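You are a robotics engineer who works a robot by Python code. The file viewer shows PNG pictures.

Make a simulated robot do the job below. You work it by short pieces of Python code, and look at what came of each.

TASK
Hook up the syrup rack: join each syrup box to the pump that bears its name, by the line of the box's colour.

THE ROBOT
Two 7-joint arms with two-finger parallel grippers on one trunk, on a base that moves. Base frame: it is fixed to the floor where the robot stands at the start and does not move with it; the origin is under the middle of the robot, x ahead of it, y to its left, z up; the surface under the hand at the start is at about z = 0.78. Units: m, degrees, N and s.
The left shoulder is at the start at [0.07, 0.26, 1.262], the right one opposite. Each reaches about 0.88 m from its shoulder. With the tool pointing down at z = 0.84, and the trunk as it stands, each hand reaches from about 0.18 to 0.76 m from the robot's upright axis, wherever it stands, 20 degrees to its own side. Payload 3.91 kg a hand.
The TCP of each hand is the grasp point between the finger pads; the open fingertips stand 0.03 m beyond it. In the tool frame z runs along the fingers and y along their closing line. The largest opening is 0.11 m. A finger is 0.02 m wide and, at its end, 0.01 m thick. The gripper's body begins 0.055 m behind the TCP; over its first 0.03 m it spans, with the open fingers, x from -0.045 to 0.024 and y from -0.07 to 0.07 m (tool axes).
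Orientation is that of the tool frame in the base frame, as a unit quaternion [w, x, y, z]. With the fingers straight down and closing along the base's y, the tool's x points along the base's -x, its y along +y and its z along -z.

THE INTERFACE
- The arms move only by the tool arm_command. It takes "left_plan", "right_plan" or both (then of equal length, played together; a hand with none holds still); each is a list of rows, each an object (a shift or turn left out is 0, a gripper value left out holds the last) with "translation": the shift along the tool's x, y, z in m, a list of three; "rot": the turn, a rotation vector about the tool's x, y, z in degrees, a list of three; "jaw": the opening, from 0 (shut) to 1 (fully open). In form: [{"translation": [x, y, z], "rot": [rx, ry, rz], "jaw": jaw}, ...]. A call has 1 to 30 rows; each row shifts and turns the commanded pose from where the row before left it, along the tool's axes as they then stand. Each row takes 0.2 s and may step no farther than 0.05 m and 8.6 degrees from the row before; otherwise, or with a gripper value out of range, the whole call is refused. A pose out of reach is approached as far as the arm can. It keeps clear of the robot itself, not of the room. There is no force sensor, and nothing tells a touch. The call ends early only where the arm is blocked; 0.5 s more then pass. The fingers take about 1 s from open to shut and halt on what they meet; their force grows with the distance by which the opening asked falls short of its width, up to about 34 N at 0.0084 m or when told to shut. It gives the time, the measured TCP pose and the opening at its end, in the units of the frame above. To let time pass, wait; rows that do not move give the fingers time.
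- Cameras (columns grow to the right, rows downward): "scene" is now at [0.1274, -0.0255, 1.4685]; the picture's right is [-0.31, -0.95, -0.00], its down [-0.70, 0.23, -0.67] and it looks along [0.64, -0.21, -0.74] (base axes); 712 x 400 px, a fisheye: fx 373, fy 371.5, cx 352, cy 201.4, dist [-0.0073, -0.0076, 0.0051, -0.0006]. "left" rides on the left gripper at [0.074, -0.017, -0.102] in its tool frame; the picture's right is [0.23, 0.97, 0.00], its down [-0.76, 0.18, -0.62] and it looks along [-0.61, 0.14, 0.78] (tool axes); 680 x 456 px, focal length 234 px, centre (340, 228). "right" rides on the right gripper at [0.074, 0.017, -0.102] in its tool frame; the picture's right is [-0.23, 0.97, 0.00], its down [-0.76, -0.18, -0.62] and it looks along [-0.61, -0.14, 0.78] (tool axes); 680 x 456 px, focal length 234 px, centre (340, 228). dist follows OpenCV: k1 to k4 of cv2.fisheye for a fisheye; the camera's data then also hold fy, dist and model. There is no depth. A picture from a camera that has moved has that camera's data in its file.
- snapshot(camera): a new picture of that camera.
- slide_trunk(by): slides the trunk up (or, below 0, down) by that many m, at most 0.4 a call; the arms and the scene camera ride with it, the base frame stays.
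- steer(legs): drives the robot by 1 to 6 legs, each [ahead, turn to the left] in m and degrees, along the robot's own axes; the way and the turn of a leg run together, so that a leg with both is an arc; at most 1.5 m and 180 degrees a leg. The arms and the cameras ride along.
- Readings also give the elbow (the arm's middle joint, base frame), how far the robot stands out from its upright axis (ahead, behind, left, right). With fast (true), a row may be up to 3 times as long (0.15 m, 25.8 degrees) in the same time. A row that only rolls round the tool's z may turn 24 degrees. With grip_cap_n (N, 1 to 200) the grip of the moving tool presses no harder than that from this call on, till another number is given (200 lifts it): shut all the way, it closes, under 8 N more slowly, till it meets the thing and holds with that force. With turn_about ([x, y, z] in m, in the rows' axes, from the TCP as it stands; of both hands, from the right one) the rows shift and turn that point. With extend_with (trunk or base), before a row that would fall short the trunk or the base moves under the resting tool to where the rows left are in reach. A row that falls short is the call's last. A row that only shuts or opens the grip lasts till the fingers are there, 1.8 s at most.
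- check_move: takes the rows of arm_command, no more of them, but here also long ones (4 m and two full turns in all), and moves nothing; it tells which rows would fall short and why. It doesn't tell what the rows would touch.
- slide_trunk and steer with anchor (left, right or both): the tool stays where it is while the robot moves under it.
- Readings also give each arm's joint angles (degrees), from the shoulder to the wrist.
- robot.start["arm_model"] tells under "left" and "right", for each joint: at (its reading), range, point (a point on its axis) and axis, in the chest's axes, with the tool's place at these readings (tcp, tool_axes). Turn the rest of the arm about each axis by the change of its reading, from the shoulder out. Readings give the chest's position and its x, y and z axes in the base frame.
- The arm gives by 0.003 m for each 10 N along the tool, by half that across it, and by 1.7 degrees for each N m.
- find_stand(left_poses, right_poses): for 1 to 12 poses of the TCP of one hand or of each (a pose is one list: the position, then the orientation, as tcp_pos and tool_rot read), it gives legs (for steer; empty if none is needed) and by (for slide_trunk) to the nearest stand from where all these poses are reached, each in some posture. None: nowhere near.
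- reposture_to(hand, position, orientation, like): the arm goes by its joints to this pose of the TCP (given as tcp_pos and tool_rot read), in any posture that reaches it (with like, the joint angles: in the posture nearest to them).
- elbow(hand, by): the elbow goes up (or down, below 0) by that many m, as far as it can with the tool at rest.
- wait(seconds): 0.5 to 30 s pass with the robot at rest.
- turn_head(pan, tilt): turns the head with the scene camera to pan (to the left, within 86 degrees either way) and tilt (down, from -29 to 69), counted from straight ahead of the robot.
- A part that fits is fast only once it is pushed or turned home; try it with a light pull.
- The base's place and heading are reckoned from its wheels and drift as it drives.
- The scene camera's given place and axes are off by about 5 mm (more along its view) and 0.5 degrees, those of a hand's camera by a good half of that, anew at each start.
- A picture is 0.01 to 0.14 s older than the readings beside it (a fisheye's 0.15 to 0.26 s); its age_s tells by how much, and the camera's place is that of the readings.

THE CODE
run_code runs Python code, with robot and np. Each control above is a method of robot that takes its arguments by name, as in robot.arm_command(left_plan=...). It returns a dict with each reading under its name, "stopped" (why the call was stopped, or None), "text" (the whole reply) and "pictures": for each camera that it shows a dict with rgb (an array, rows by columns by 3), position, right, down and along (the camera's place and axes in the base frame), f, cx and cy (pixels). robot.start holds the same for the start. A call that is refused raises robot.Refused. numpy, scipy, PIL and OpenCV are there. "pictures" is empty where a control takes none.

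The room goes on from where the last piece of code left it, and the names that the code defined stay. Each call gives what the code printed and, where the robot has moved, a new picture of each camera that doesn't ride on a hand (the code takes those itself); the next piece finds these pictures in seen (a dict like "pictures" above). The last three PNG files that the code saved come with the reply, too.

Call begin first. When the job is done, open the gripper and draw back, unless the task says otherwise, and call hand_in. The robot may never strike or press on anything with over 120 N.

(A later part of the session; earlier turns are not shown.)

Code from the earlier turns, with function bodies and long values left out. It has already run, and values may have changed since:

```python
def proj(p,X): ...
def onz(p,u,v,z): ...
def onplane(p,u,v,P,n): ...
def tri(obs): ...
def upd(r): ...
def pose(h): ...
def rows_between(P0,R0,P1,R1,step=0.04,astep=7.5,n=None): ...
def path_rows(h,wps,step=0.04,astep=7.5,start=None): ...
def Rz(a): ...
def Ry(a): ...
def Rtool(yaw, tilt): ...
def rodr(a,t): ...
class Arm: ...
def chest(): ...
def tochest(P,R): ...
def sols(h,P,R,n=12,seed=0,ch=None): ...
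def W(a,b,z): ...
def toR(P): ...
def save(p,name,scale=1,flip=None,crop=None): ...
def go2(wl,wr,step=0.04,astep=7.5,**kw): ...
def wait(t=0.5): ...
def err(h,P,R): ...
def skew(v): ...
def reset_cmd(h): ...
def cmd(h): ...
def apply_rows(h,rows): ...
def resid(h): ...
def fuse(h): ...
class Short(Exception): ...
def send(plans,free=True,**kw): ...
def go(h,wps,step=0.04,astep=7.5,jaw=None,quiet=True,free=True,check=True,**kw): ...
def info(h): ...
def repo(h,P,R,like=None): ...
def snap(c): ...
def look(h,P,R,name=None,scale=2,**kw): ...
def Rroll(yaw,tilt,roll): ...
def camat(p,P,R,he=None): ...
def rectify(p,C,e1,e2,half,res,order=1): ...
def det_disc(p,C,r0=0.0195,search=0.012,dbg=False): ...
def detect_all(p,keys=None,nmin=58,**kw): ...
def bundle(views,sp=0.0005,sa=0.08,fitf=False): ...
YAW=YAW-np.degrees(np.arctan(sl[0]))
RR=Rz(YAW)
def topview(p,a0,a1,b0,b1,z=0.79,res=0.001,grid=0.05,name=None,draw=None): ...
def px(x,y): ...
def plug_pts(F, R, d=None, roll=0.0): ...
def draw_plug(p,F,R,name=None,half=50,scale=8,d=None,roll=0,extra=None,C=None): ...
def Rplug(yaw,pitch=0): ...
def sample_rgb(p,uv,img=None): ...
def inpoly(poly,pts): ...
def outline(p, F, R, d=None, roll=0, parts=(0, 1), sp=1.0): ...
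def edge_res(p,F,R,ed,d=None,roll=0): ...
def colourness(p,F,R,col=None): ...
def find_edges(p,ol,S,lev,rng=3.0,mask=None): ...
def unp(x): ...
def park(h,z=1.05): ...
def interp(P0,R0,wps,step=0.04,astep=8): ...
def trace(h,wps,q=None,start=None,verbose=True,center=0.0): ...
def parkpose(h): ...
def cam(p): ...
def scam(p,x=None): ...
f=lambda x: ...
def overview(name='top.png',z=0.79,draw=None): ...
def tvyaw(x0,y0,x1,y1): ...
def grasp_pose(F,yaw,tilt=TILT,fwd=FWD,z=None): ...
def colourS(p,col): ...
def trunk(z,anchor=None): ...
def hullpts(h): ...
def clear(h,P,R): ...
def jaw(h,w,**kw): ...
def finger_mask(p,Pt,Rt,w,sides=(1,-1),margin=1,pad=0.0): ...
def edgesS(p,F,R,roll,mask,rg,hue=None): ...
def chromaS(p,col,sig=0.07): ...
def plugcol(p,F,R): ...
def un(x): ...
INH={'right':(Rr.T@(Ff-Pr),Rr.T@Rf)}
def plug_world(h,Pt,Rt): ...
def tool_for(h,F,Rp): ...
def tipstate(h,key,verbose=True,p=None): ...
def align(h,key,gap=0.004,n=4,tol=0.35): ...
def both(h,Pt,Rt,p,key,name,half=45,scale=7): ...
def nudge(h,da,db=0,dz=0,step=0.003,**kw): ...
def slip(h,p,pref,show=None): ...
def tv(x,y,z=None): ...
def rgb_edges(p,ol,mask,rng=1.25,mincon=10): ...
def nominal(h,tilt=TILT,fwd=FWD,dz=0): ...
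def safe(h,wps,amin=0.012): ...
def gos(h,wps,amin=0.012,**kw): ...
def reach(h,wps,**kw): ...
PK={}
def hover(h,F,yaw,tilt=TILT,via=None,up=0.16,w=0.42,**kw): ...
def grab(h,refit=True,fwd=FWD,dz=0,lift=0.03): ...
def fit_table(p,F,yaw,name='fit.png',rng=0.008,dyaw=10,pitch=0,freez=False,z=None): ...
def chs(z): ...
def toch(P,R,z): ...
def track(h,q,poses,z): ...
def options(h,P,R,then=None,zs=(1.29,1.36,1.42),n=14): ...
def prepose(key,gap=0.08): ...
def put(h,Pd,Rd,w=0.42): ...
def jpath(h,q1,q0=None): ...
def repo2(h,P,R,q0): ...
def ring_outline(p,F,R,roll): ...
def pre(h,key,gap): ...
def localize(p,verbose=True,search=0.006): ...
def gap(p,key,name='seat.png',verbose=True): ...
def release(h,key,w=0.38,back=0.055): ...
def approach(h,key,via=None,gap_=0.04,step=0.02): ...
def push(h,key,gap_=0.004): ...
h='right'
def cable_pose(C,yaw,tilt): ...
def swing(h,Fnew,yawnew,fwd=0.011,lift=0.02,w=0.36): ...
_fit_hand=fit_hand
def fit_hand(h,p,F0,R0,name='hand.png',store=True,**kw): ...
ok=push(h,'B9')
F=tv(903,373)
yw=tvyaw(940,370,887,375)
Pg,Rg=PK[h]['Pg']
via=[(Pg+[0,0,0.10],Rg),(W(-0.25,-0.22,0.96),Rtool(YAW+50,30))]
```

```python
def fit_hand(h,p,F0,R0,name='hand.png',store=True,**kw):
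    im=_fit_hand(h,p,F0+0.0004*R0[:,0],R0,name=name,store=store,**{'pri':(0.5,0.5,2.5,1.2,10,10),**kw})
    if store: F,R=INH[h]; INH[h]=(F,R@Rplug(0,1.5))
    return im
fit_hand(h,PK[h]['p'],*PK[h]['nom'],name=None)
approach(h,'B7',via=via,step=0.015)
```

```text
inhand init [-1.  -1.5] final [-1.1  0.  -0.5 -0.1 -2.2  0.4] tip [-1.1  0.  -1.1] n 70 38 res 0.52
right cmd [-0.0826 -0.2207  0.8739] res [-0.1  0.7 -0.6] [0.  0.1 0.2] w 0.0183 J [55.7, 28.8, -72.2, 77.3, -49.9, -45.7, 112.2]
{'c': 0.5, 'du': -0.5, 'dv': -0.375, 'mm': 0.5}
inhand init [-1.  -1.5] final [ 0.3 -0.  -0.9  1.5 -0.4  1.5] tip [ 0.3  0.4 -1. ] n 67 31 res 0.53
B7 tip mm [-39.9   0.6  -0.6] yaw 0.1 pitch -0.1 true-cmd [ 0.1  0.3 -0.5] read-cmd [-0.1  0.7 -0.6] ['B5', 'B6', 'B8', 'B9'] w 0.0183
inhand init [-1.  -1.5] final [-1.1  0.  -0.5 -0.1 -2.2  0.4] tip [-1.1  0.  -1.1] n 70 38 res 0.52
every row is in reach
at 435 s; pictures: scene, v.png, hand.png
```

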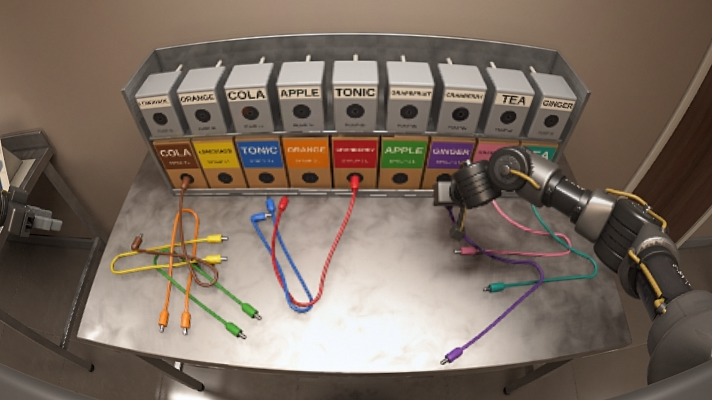

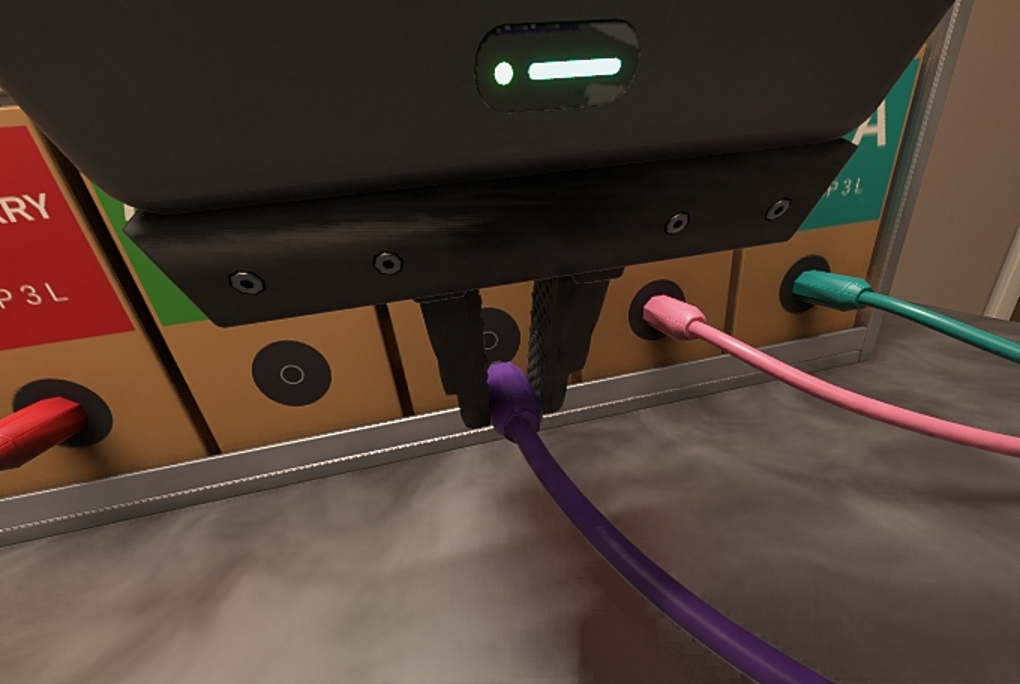

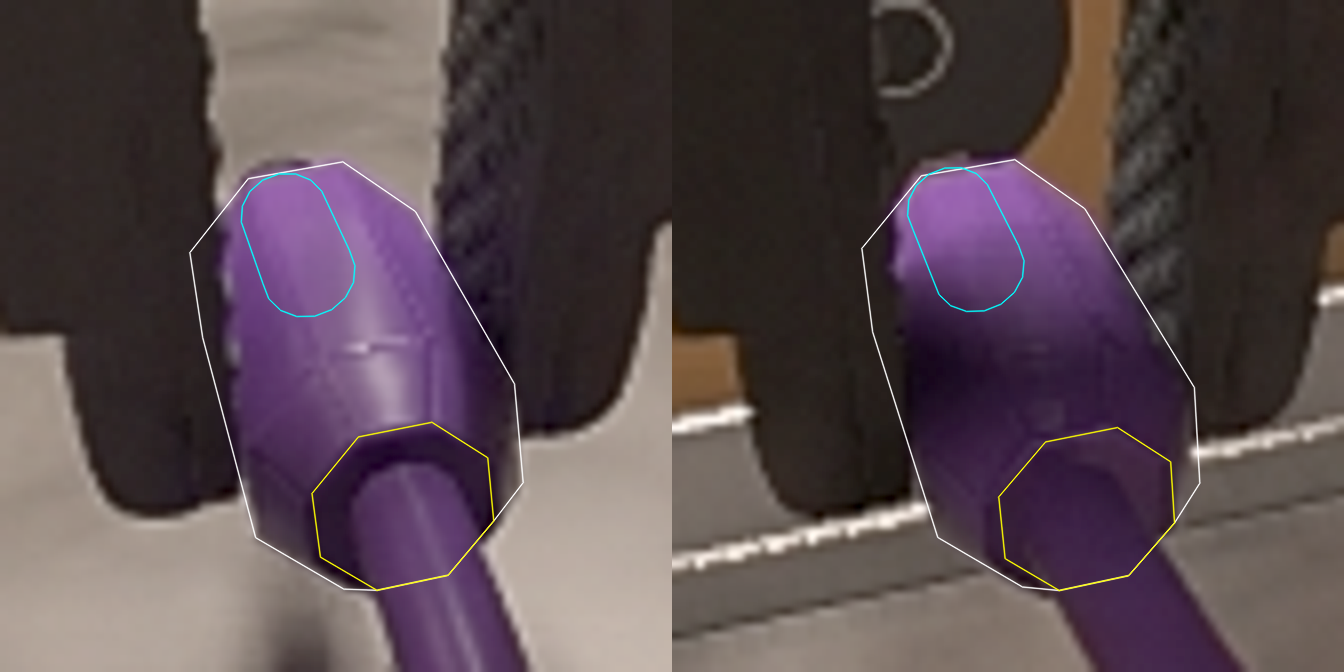

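```python
def push(h,key,gap_=0.004):
    tip,p0,Pt,Rt=align(h,key,gap_,n=3,tol=0.6)
    ca=tip[0]
    def to(depth,dz=0):
        nonlocal ca
        nudge(h,depth-ca,0,dz,step=0.002); ca=depth; t,p,Pt,Rt,det=tipstate(h,key,verbose=False); s_=slip(h,p,p0)
        print('   cmd %.1f tip'%ca,np.round(t,1),'lag %.1f read %.1f'%(ca-t[0],-(RR.T@(p['tcp'][0]-p['cmd'][0]))[0]*1000),'slip',s_['mm'],s_['c'],list(det))
        if s_['c']<0.5: s_['mm']=0
        return t,s_,p
    t,s_,p=to(4.5)
    if t[0]<1.2 or abs(s_['mm'])>1.5: print('BLOCKED at the mouth?'); return False
    t,s_,p=to(12)
    if t[0]<6 or abs(s_['mm'])>1.5: print('BLOCKED?'); return False
    t,s_,p=to(20.5)
    if abs(s_['mm'])>2: print('SLIP'); return False
    for i in range(3):
        t2,s_,p=to(ca+1.7)
        if t2[0]-t[0]<0.45 and t2[0]>13.0: break
        t=t2
    else: print('no plateau'); to(t2[0]); return False
    home=t2[0]; t,s_,p=to(home-2.2)
    print('HOME at %.1f; after light pull %.1f'%(home,t[0])); 
    nudge(h,2.2); return home-t[0]<0.7
ok=push(h,'B7'); print(ok)
if ok:
    p=release(h,'B7'); P,R=cmd(h); gos(h,[(W(-0.2,-0.26,1.02),Rtool(YAW+20,30)),parkpose(h)]); overview()
```

```text
B7 tip mm [-4.7  0.7 -1. ] yaw 0.1 pitch -0.1 true-cmd [-0.6  0.5 -0.6] read-cmd [-0.5  0.5 -1.3] ['B6', 'B8', 'B9'] w 0.0183
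B7 tip mm [-4.5 -0.1 -0.1] yaw 0.1 pitch -0.1 true-cmd [-1.   0.3 -0.6] read-cmd [-0.7 -0.2 -0.3] ['B6', 'B8', 'B9'] w 0.0183
   cmd 4.5 tip [ 3.5 -0.  -0. ] lag 1.0 read 2.7 slip -0.3 0.78 ['B6', 'B8', 'B9']
   cmd 12.0 tip [ 9. -0.  0.] lag 3.0 read 3.6 slip 0.0 0.88 ['B6', 'B8', 'B9']
   cmd 20.5 tip [14.5  0.1  0. ] lag 6.0 read 7.6 slip -0.1 0.81 ['B6', 'B8', 'B9']
   cmd 22.2 tip [14.5  0.2  0. ] lag 7.7 read 9.2 slip 0.0 0.79 ['B6', 'B8', 'B9']
   cmd 12.3 tip [14.4  0.1  0. ] lag -2.2 read -0.3 slip 0.0 0.84 ['B6', 'B8', 'B9']
HOME at 14.5; after light pull 14.4
True
B7 gap -0.6 mm [-0.  -0.   0.  -0.2 -2.8] n 122 ['B5', 'B6', 'B7', 'B8', 'B9']
at 452 s; pictures: scene, seat.png, top.png
```

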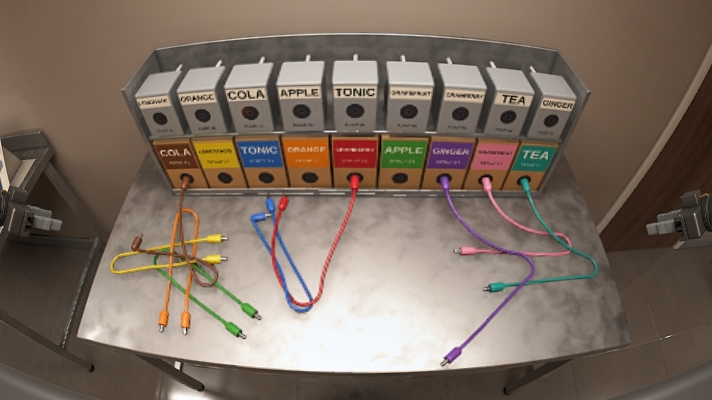

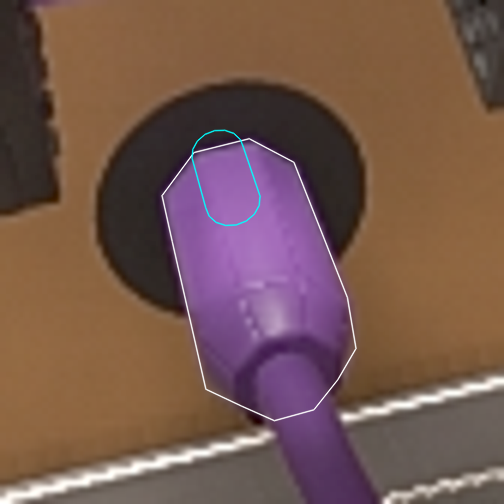

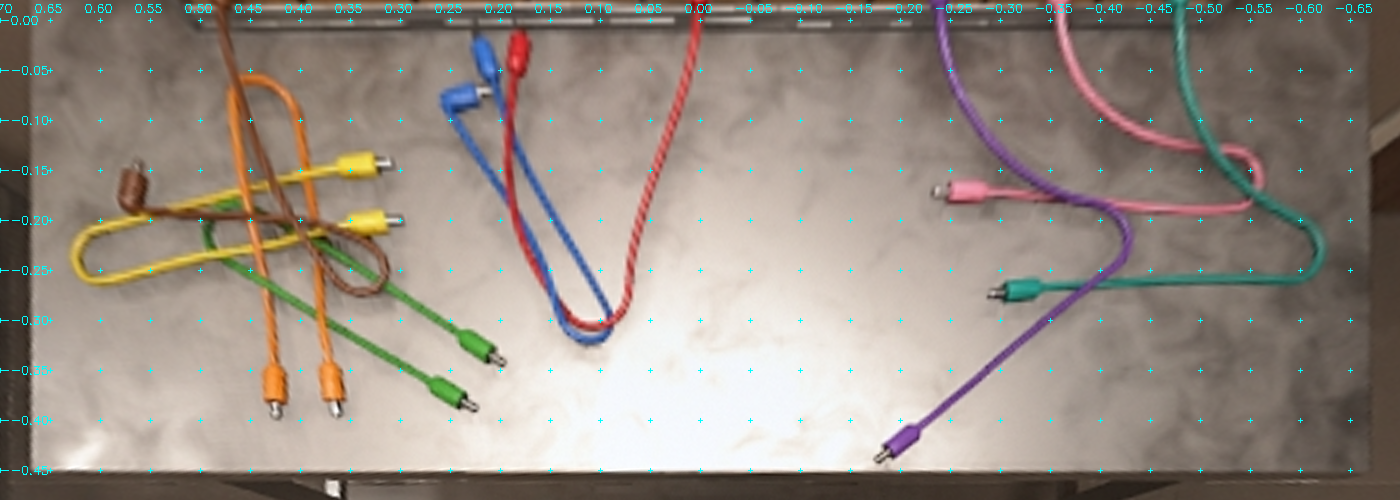

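```python
h='left'
gos(h,[(W(-0.25,0.3,1.0),Rtool(YAW-30,20)),(W(-0.24,0.13,0.93),Rtool(YAW-20,5))],jaw=1.0); wait(); info(h)
pm=snap(h); topview(cam(pm),-0.36,0.0,0.0,0.3,res=0.00035,grid=0.05,name='a.png'); save(pm,'v.png',1.5,True)
```

```text
left cmd [-0.2394  0.1295  0.9317] res [ 0.6 -1.   2.1] [-0.  -0.2  0. ] w 0.1099 J [83.0, 19.4, -105.4, 99.6, -70.6, -13.9, 148.3]
at 457 s; pictures: scene, a.png, v.png
```

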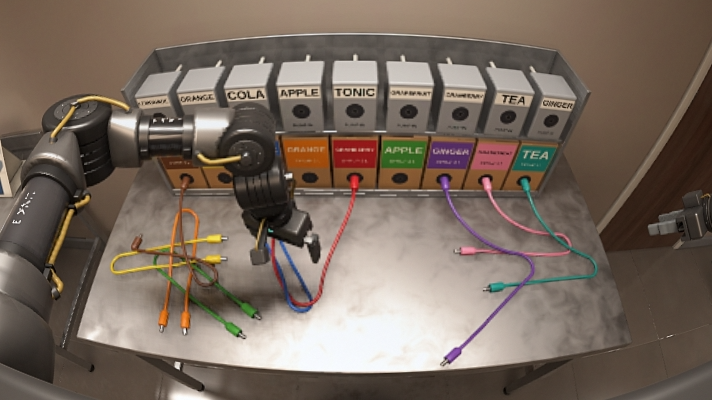

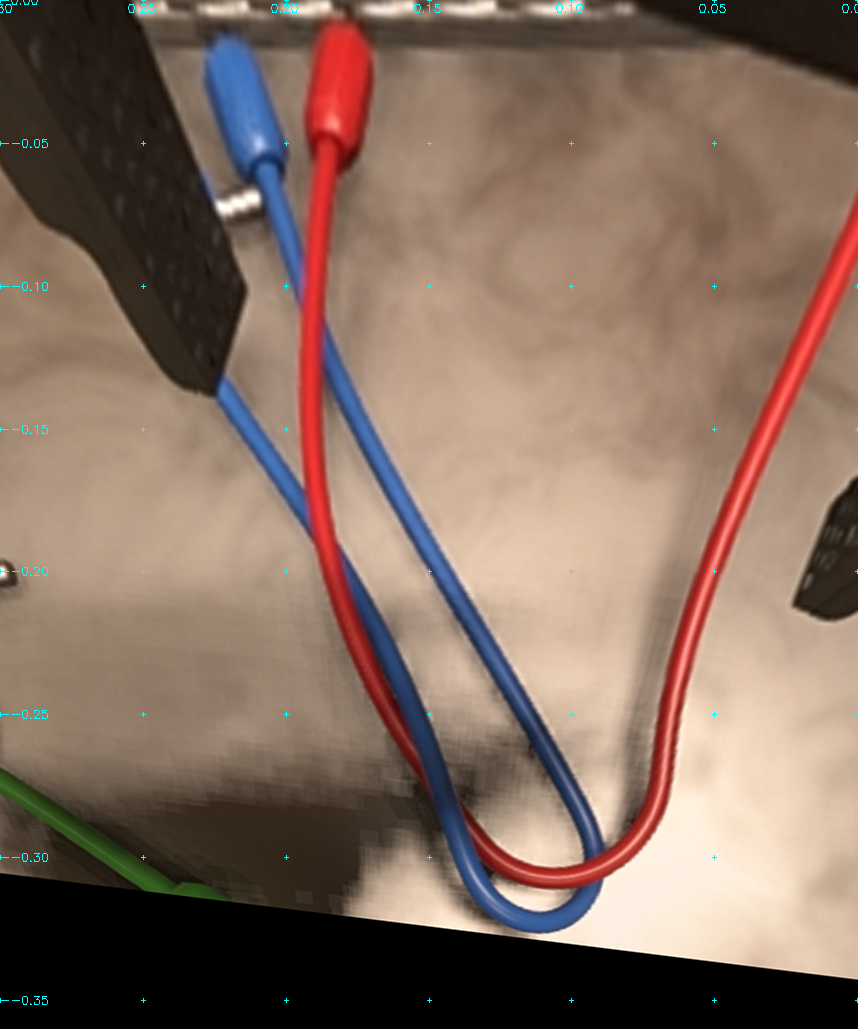

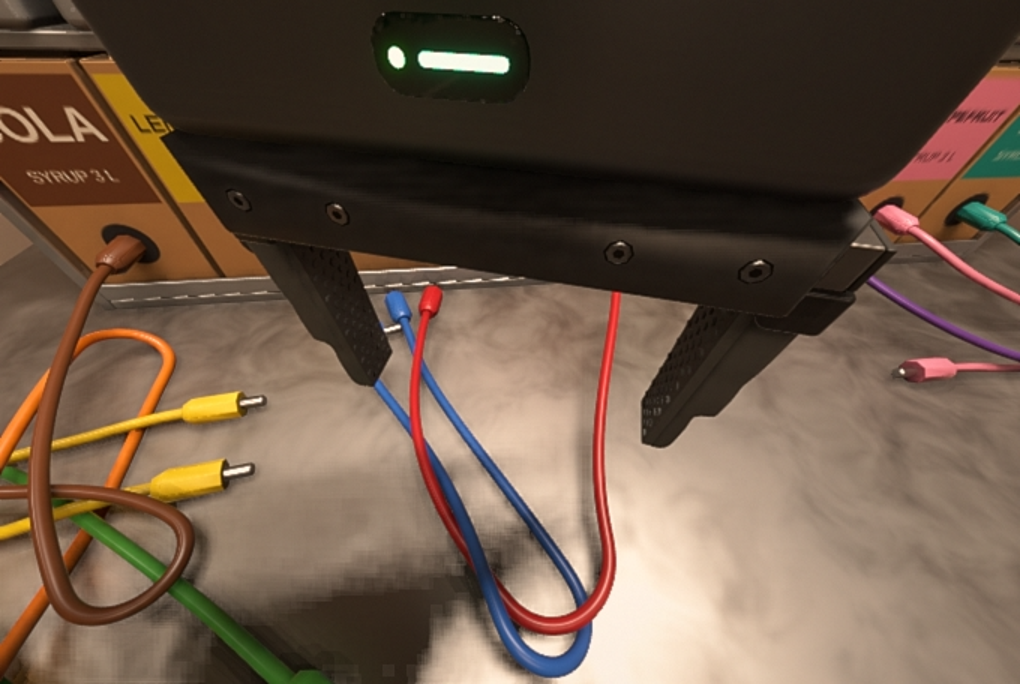

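```python
C=W(-0.205,0.146,0.787); yw=YAW-149; Pc,Rc=cable_pose(C,yw,10)
via=[(W(-0.22,0.14,0.96),Rtool(YAW-80,5)),(Pc+[0,0,0.1],Rc),(Pc+[0,0,0.04],Rc)]
D=Rz(YAW-155)[:,0]*0.075
print(reach(h,via+[(Pc,Rc),(Pc+D,Rc)]))
gos(h,via,jaw=0.22); wait(); info(h)
p=snap(h); save(p,'v.png',1.5,True)
topview(cam(p),-0.32,-0.12,0.04,0.24,res=0.00025,grid=0.02,name='a.png',z=0.786,draw=[(C-0.02*Rz(yw)[:,0],C+0.02*Rz(yw)[:,0])]);
```

```text
every row is in reach
left cmd [-0.2009  0.1484  0.8545] res [ 0.8 -0.1 -1.1] [ 0.  -0.   0.1] w 0.0246 J [83.1, 11.6, -125.6, 72.4, -51.8, 13.8, 4.7]
at 462 s; pictures: scene, v.png, a.png
```

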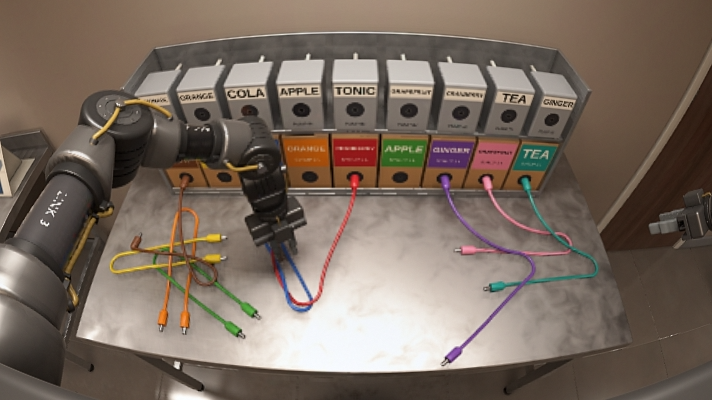

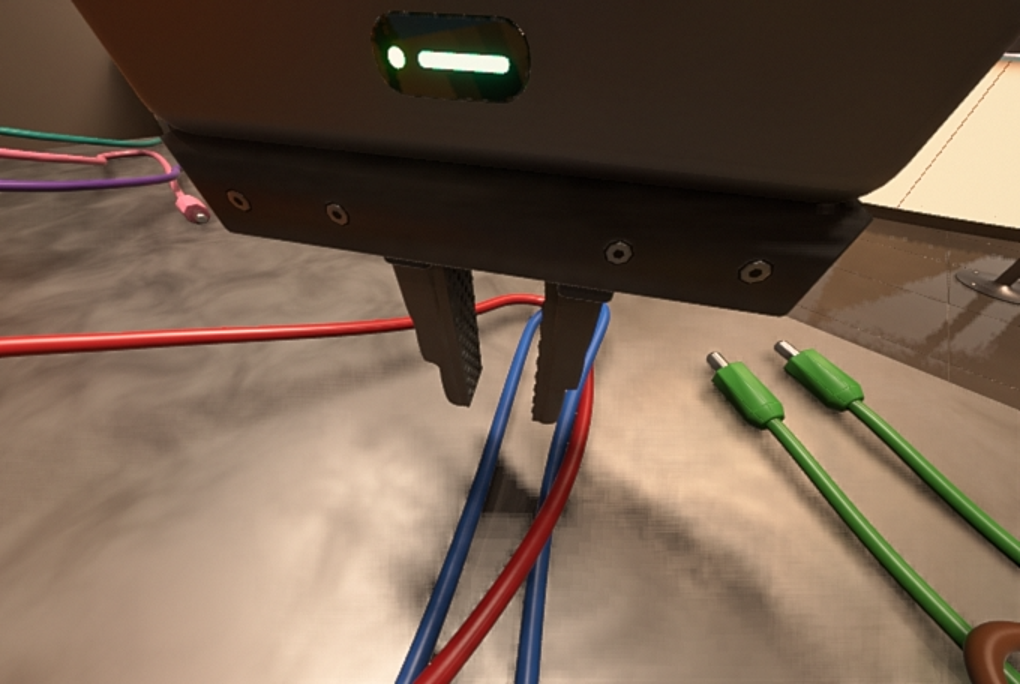

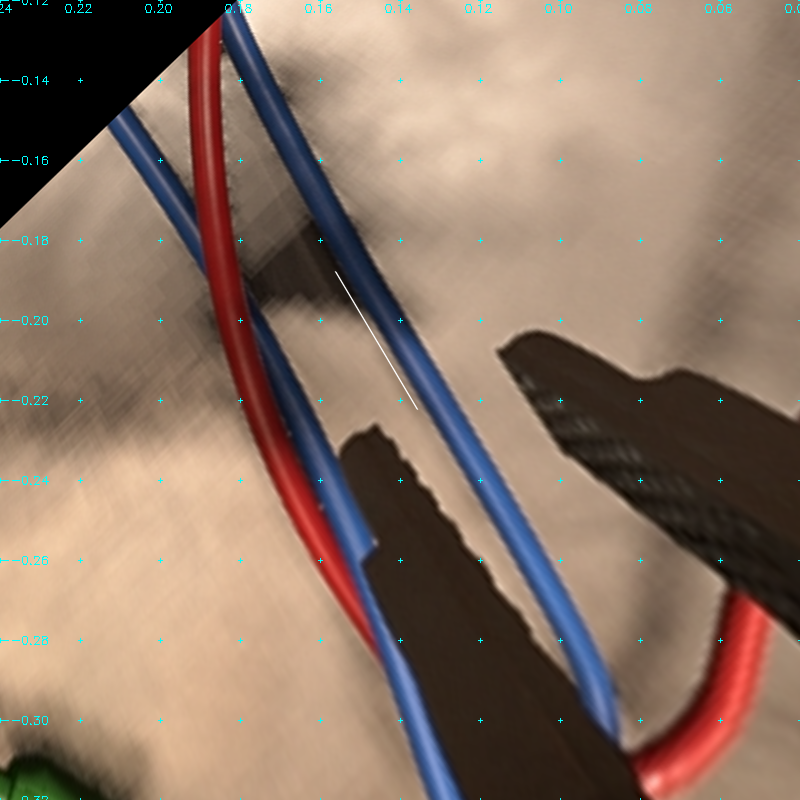

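```python
C=W(-0.2145,0.1315,0.787); yw=YAW-151; Pc,Rc=cable_pose(C,yw,10)
gos(h,[(Pc+[0,0,0.025],Rc),(Pc,Rc)],step=0.008); wait(); print(jaw(h,0))
D=Rz(YAW-160)[:,0]*0.08
gos(h,[(Pc+[0,0,0.003],Rc),(Pc+D+[0,0,0.003],Rc)],step=0.008); wait(); jaw(h,0.2)
gos(h,[(Pc+D+[0,0,0.12],Rc),(W(-0.27,0.12,0.93),Rtool(YAW-20,5))]); jaw(h,1.0); wait()
pm=snap(h); topview(cam(pm),-0.44,-0.02,0.0,0.3,res=0.0004,grid=0.05,name='a.png'); save(pm,'v.png',1.5,True)
```

```text
0.0065
at 475 s; pictures: scene, a.png, v.png
```

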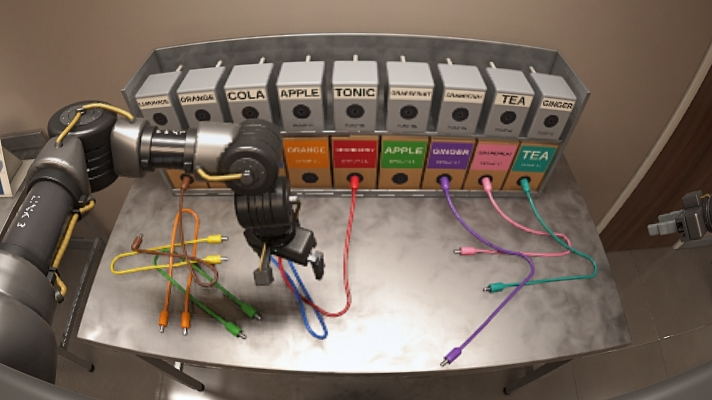

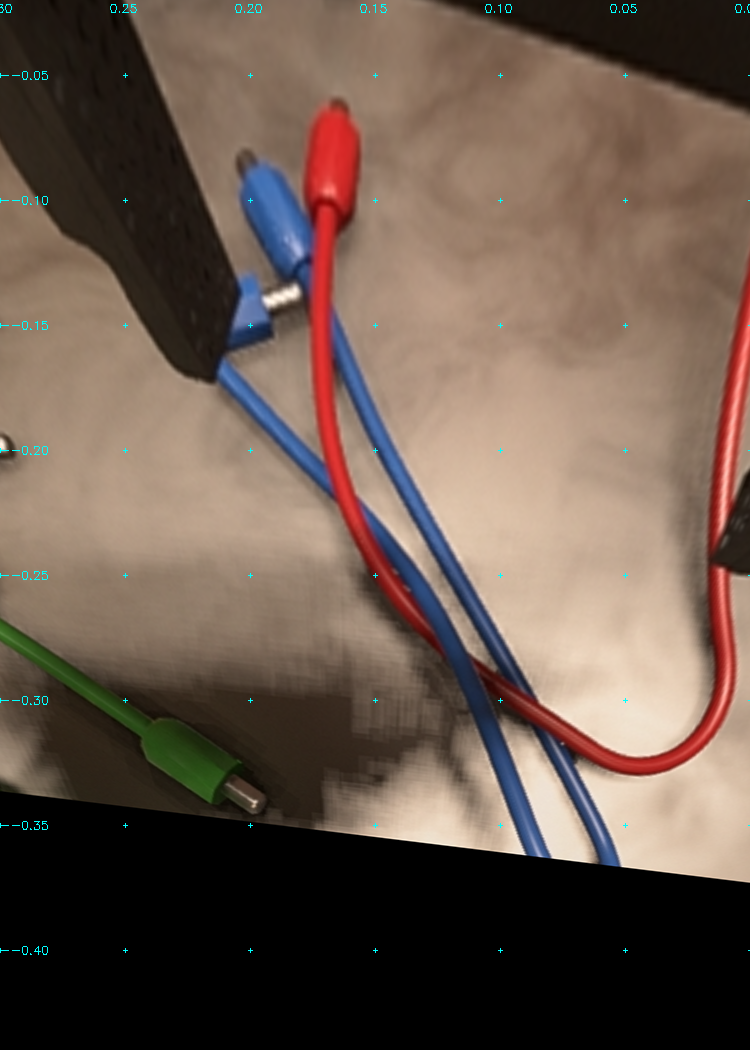

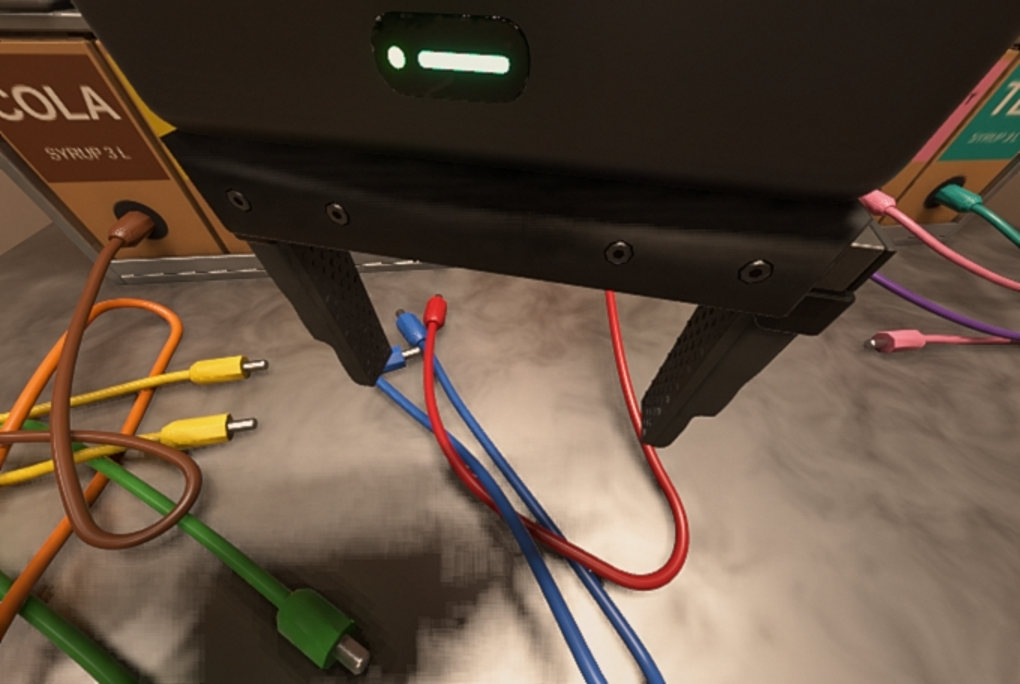

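```python
sc=scam(snap('scene')); C=onz(sc,321,337,0.787); print(toR(C))
yw=YAW-72; Pc,Rc=cable_pose(C,yw,10)
via=[(Pc+[0,0,0.1],Rc),(Pc+[0,0,0.04],Rc)]
print(reach(h,via+[(Pc,Rc),(W(-0.36,0.08,0.98),Rc),(W(-0.30,0.1,1.15),Rtool(yw,20))]))
gos(h,via,jaw=0.25); wait(); info(h)
p=snap(h); save(p,'v.png',1.5,True)
topview(cam(p),-0.45,-0.28,-0.02,0.16,res=0.00025,grid=0.02,name='a.png',z=0.786,draw=[(C-0.02*Rz(yw)[:,0],C+0.02*Rz(yw)[:,0])]);
```

```text
[-0.3769  0.0655  0.787 ]
every row is in reach
left cmd [-0.3782  0.0696  0.8549] res [ 0.8 -0.4  0.7] [-0.1  0.1 -0.1] w 0.0279 J [70.6, 15.4, -112.2, 113.3, -60.9, -31.5, 108.9]
at 478 s; pictures: scene, v.png, a.png
```

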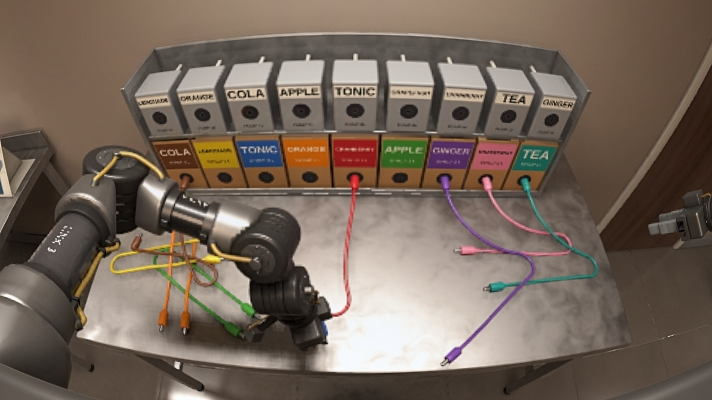

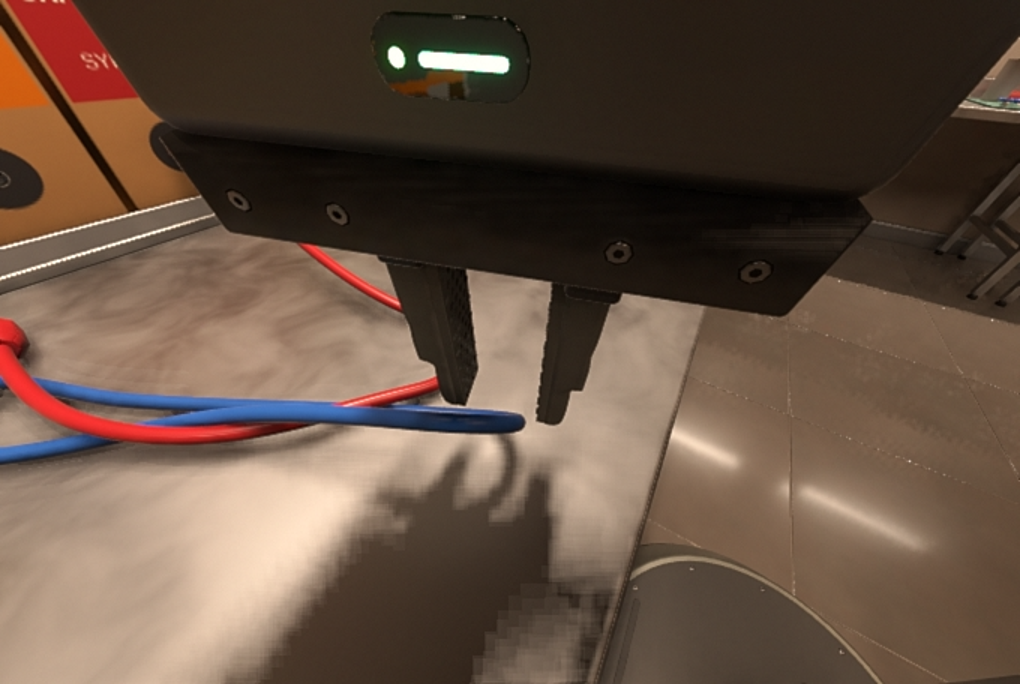

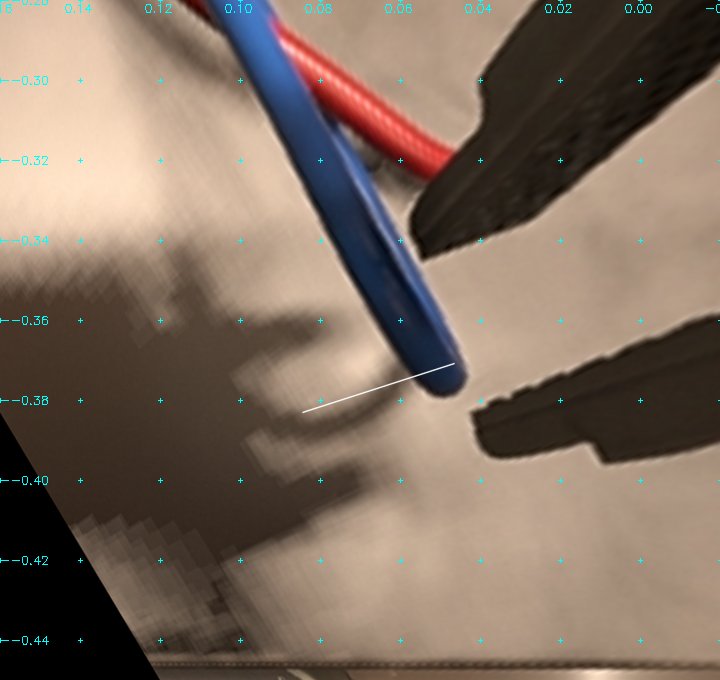

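```python
def px15(x,y): return (679.5-(x+0.5)/1.5,455.5-(y+0.5)/1.5)
X_,e=tri([(cam(p),*px15(518,421)),(sc,321,337)]); print(toR(X_),e)
yw=YAW-156; C=X_-0.014*Rz(yw)[:,0]; Pc,Rc=cable_pose(C,yw,10); Pc=Pc+[0,0,0.004]
gos(h,[(cmd(h)[0]+[0,0,0.03],None),(Pc+[0,0,0.065],Rc)],jaw=0.5); wait(); info(h)
p=snap(h); save(p,'v.png',1.5,True)
print(reach(h,[(Pc,Rc),(W(-0.36,0.08,0.98),Rtool(yw,15)),(W(-0.28,0.1,1.15),Rtool(yw,20))]))
```

```text
[-0.3831  0.0634  0.8096] [[-1.0, -0.8], [0.0, -0.4]]
left cmd [-0.3663  0.0708  0.8838] res [0.2 0.  0.2] [-0.1  0.2  0.2] w 0.0545 J [80.8, 10.2, -117.7, 106.9, -59.3, -7.9, 27.5]
every row is in reach
at 482 s; pictures: scene, v.png
```

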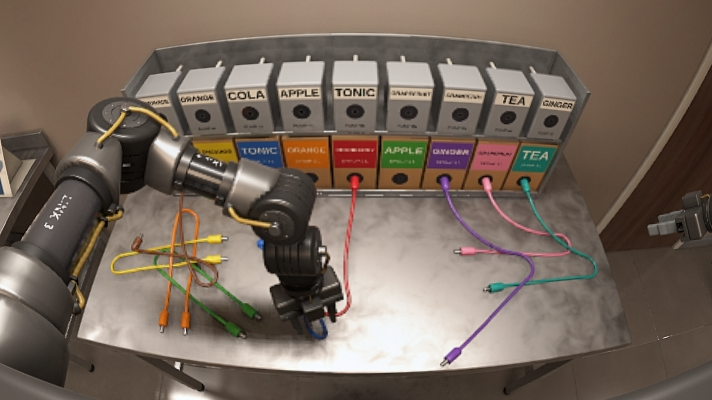

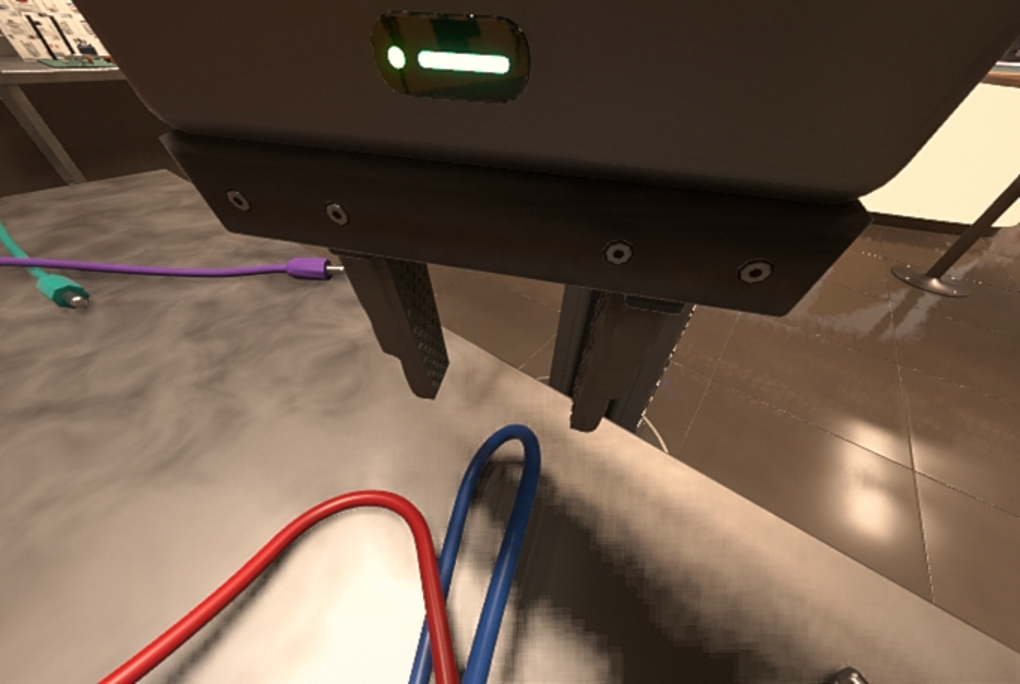

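```python
gos(h,[(Pc+[0,0,0.008],Rc)],step=0.008); wait(); print(jaw(h,0)); save(snap(h),'v.png',1.5,True)
gos(h,[(W(-0.38,0.07,0.98),Rtool(yw,15))],step=0.01); wait(); save(snap('scene'),'a.png',3,crop=(150,120,450,400))
gos(h,[(W(-0.33,0.10,1.17),Rtool(yw,20))],step=0.01); wait(); save(snap('scene'),'b.png',3,crop=(150,120,450,400)); info(h)
```

```text
0.0064
left cmd [-0.3303  0.1001  1.1699] res [ 0.1 -1.   0. ] [-0.  -0.2 -0. ] w 0.0064 J [111.7, 21.9, -100.1, 114.3, -69.7, 35.1, 30.1]
at 494 s; pictures: scene, v.png, a.png, b.png
```

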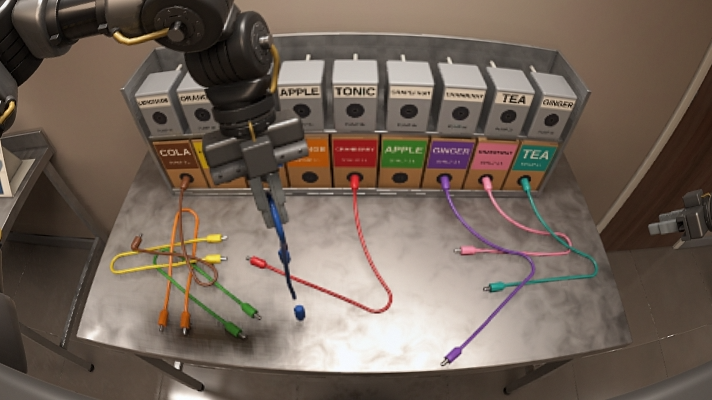

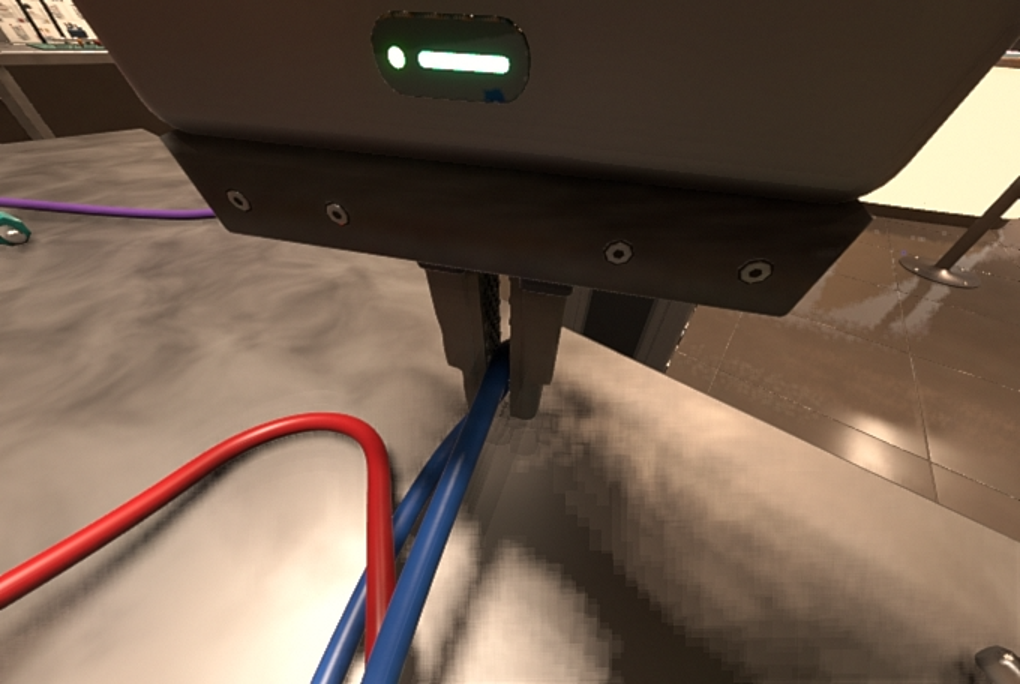

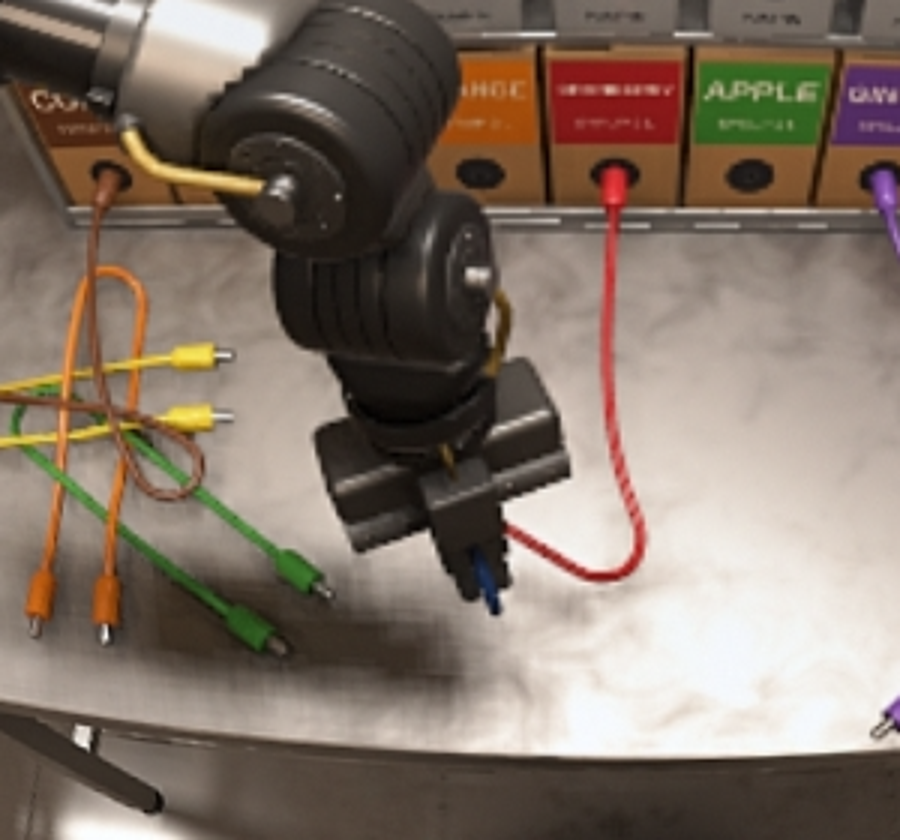

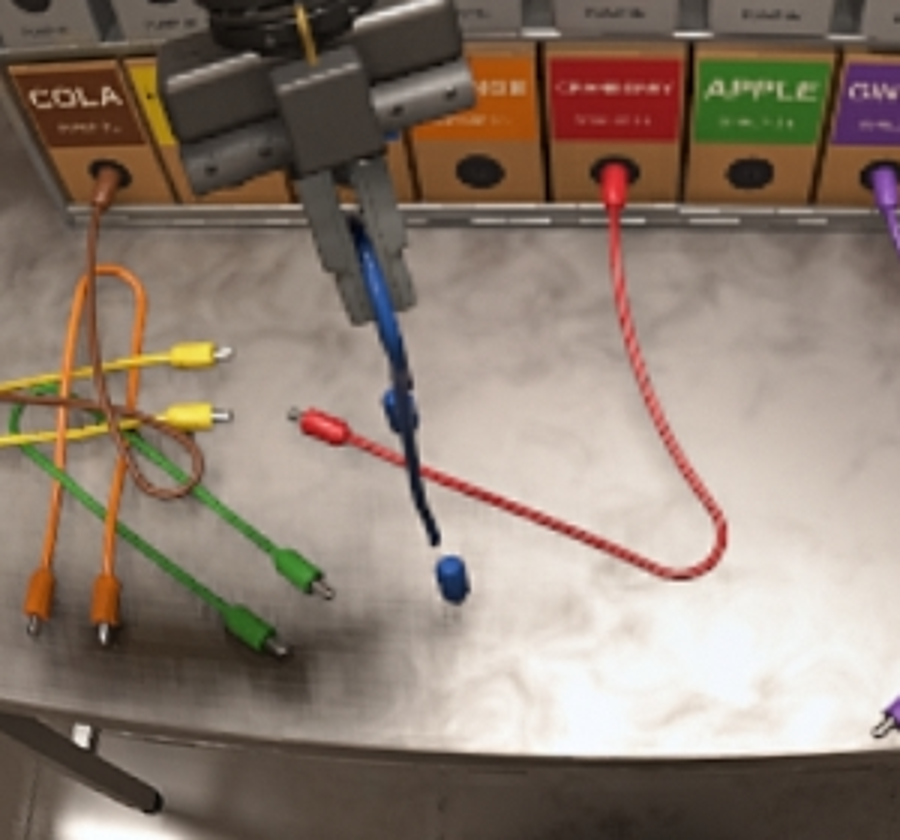

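```python
wait(2); save(snap('scene'),'a.png',5,crop=(220,190,400,360)); save(snap('right'),'b.png',2,True); save(snap('left'),'v.png',1.5,True)
```

```text
at 501 s; pictures: scene, a.png, b.png, v.png
```

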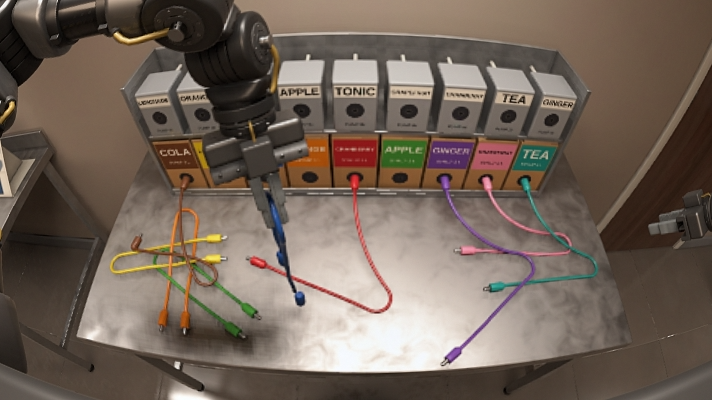

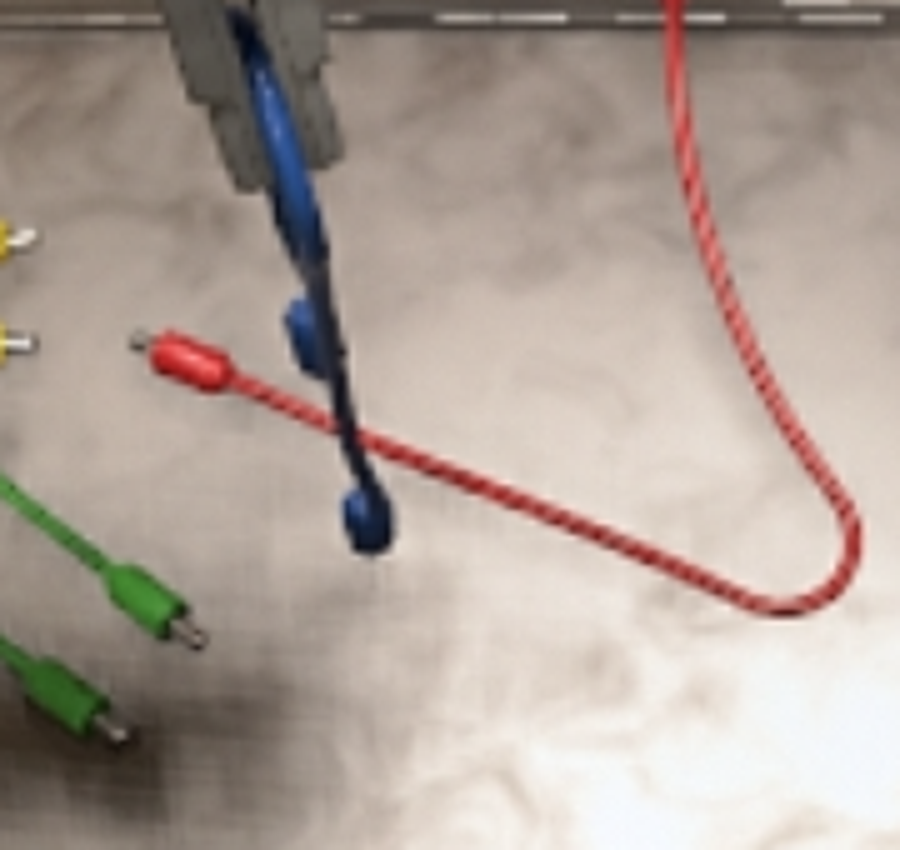

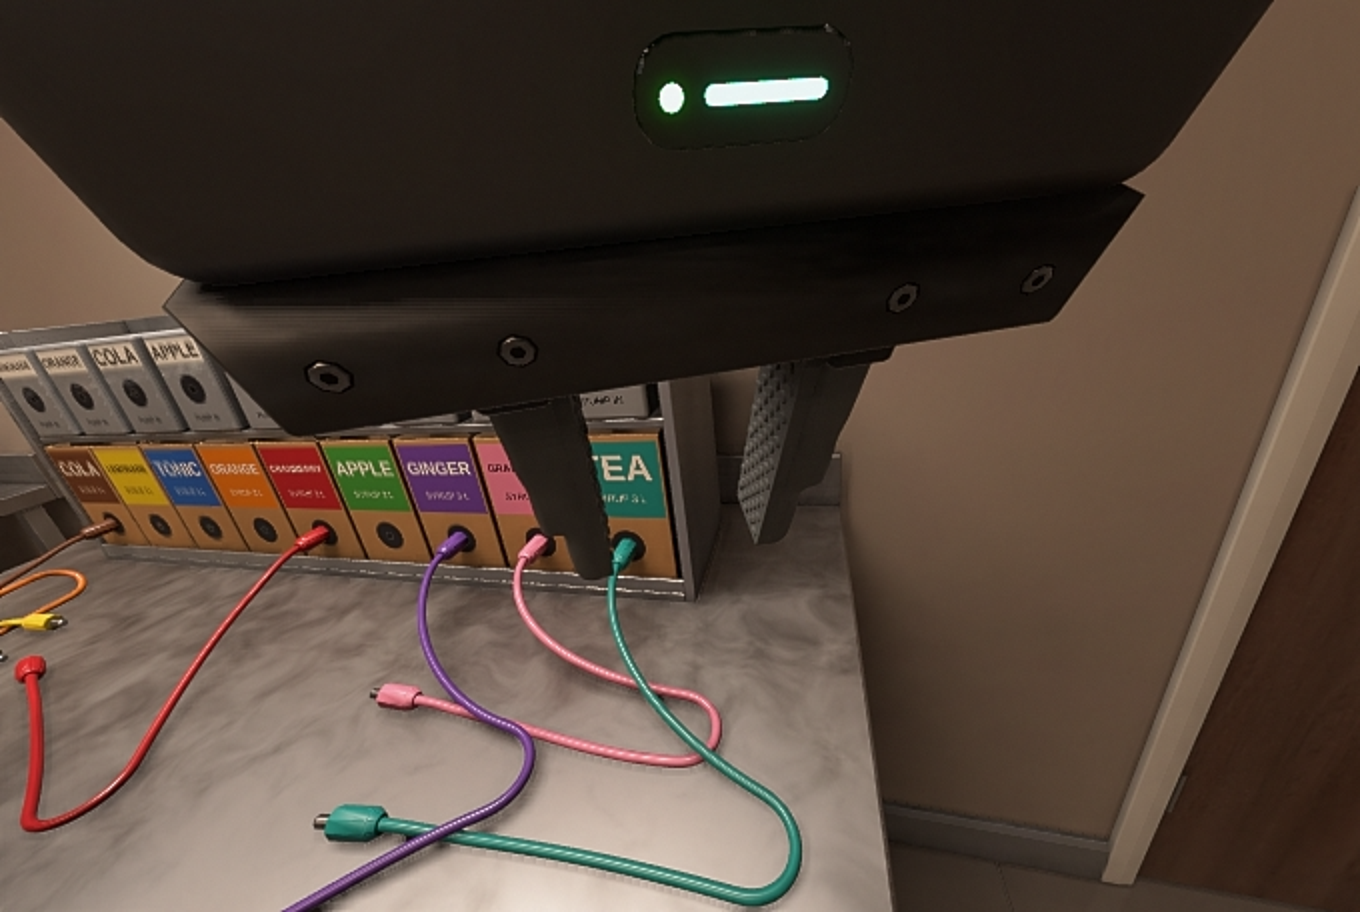

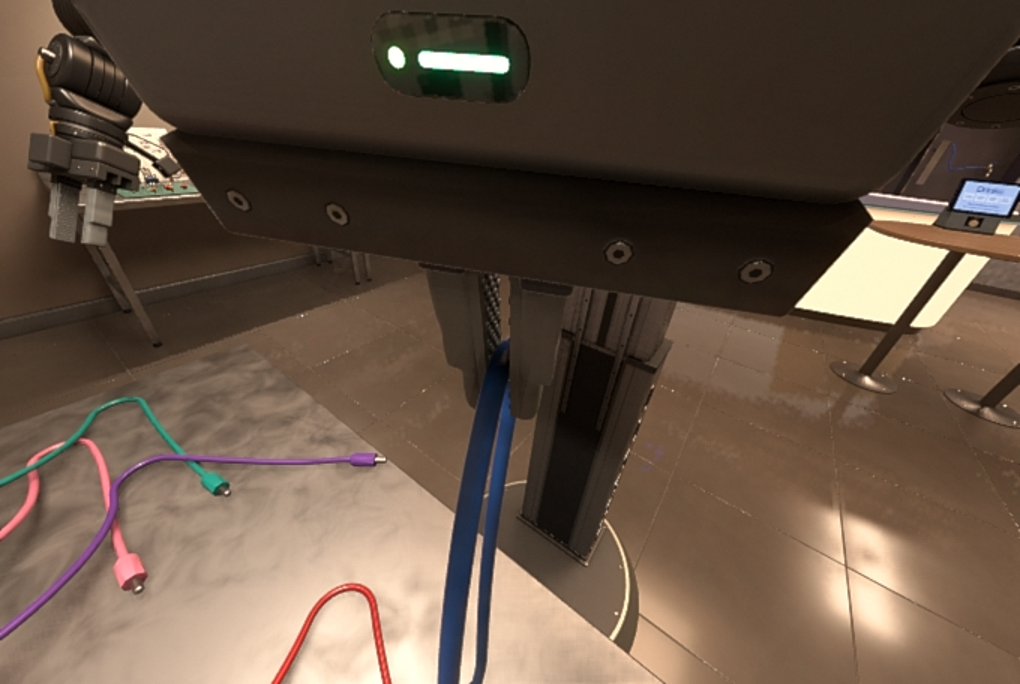

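```python
gos('left',[(W(-0.33,0.50,1.20),Rtool(YAW-156,20))],step=0.015); wait(1)
sc=overview(); h='right'
```

```text
left hand would fall short: row 25, 26, 27 (row 25: joint 3, 5 at its end (1 is at the shoulder); short by 0.005 m and 0.0 degrees; another posture of the arm reaches the last pose; with extend_with the robot looks for a place from which the rows are in reach)
Traceback (most recent call last):
  File "code84", line 1, in <module>
    gos('left',[(W(-0.33,0.50,1.20),Rtool(YAW-156,20))],step=0.015); wait(1)
    ~~~^^^^^^^^^^^^^^^^^^^^^^^^^^^^^^^^^^^^^^^^^^^^^^^^^^^^^^^^^^^^
  File "code39", line 5, in gos
    def gos(h,wps,amin=0.012,**kw): safe(h,wps,amin); return go(h,wps,**kw)
                                                             ~~^^^^^^^^^^^^
  File "code12", line 40, in go
    if 'would fall short' in t: print(t); raise Short()
                                          ^^^^^^^^^^^^^
Short
at 504 s; pictures: scene
```

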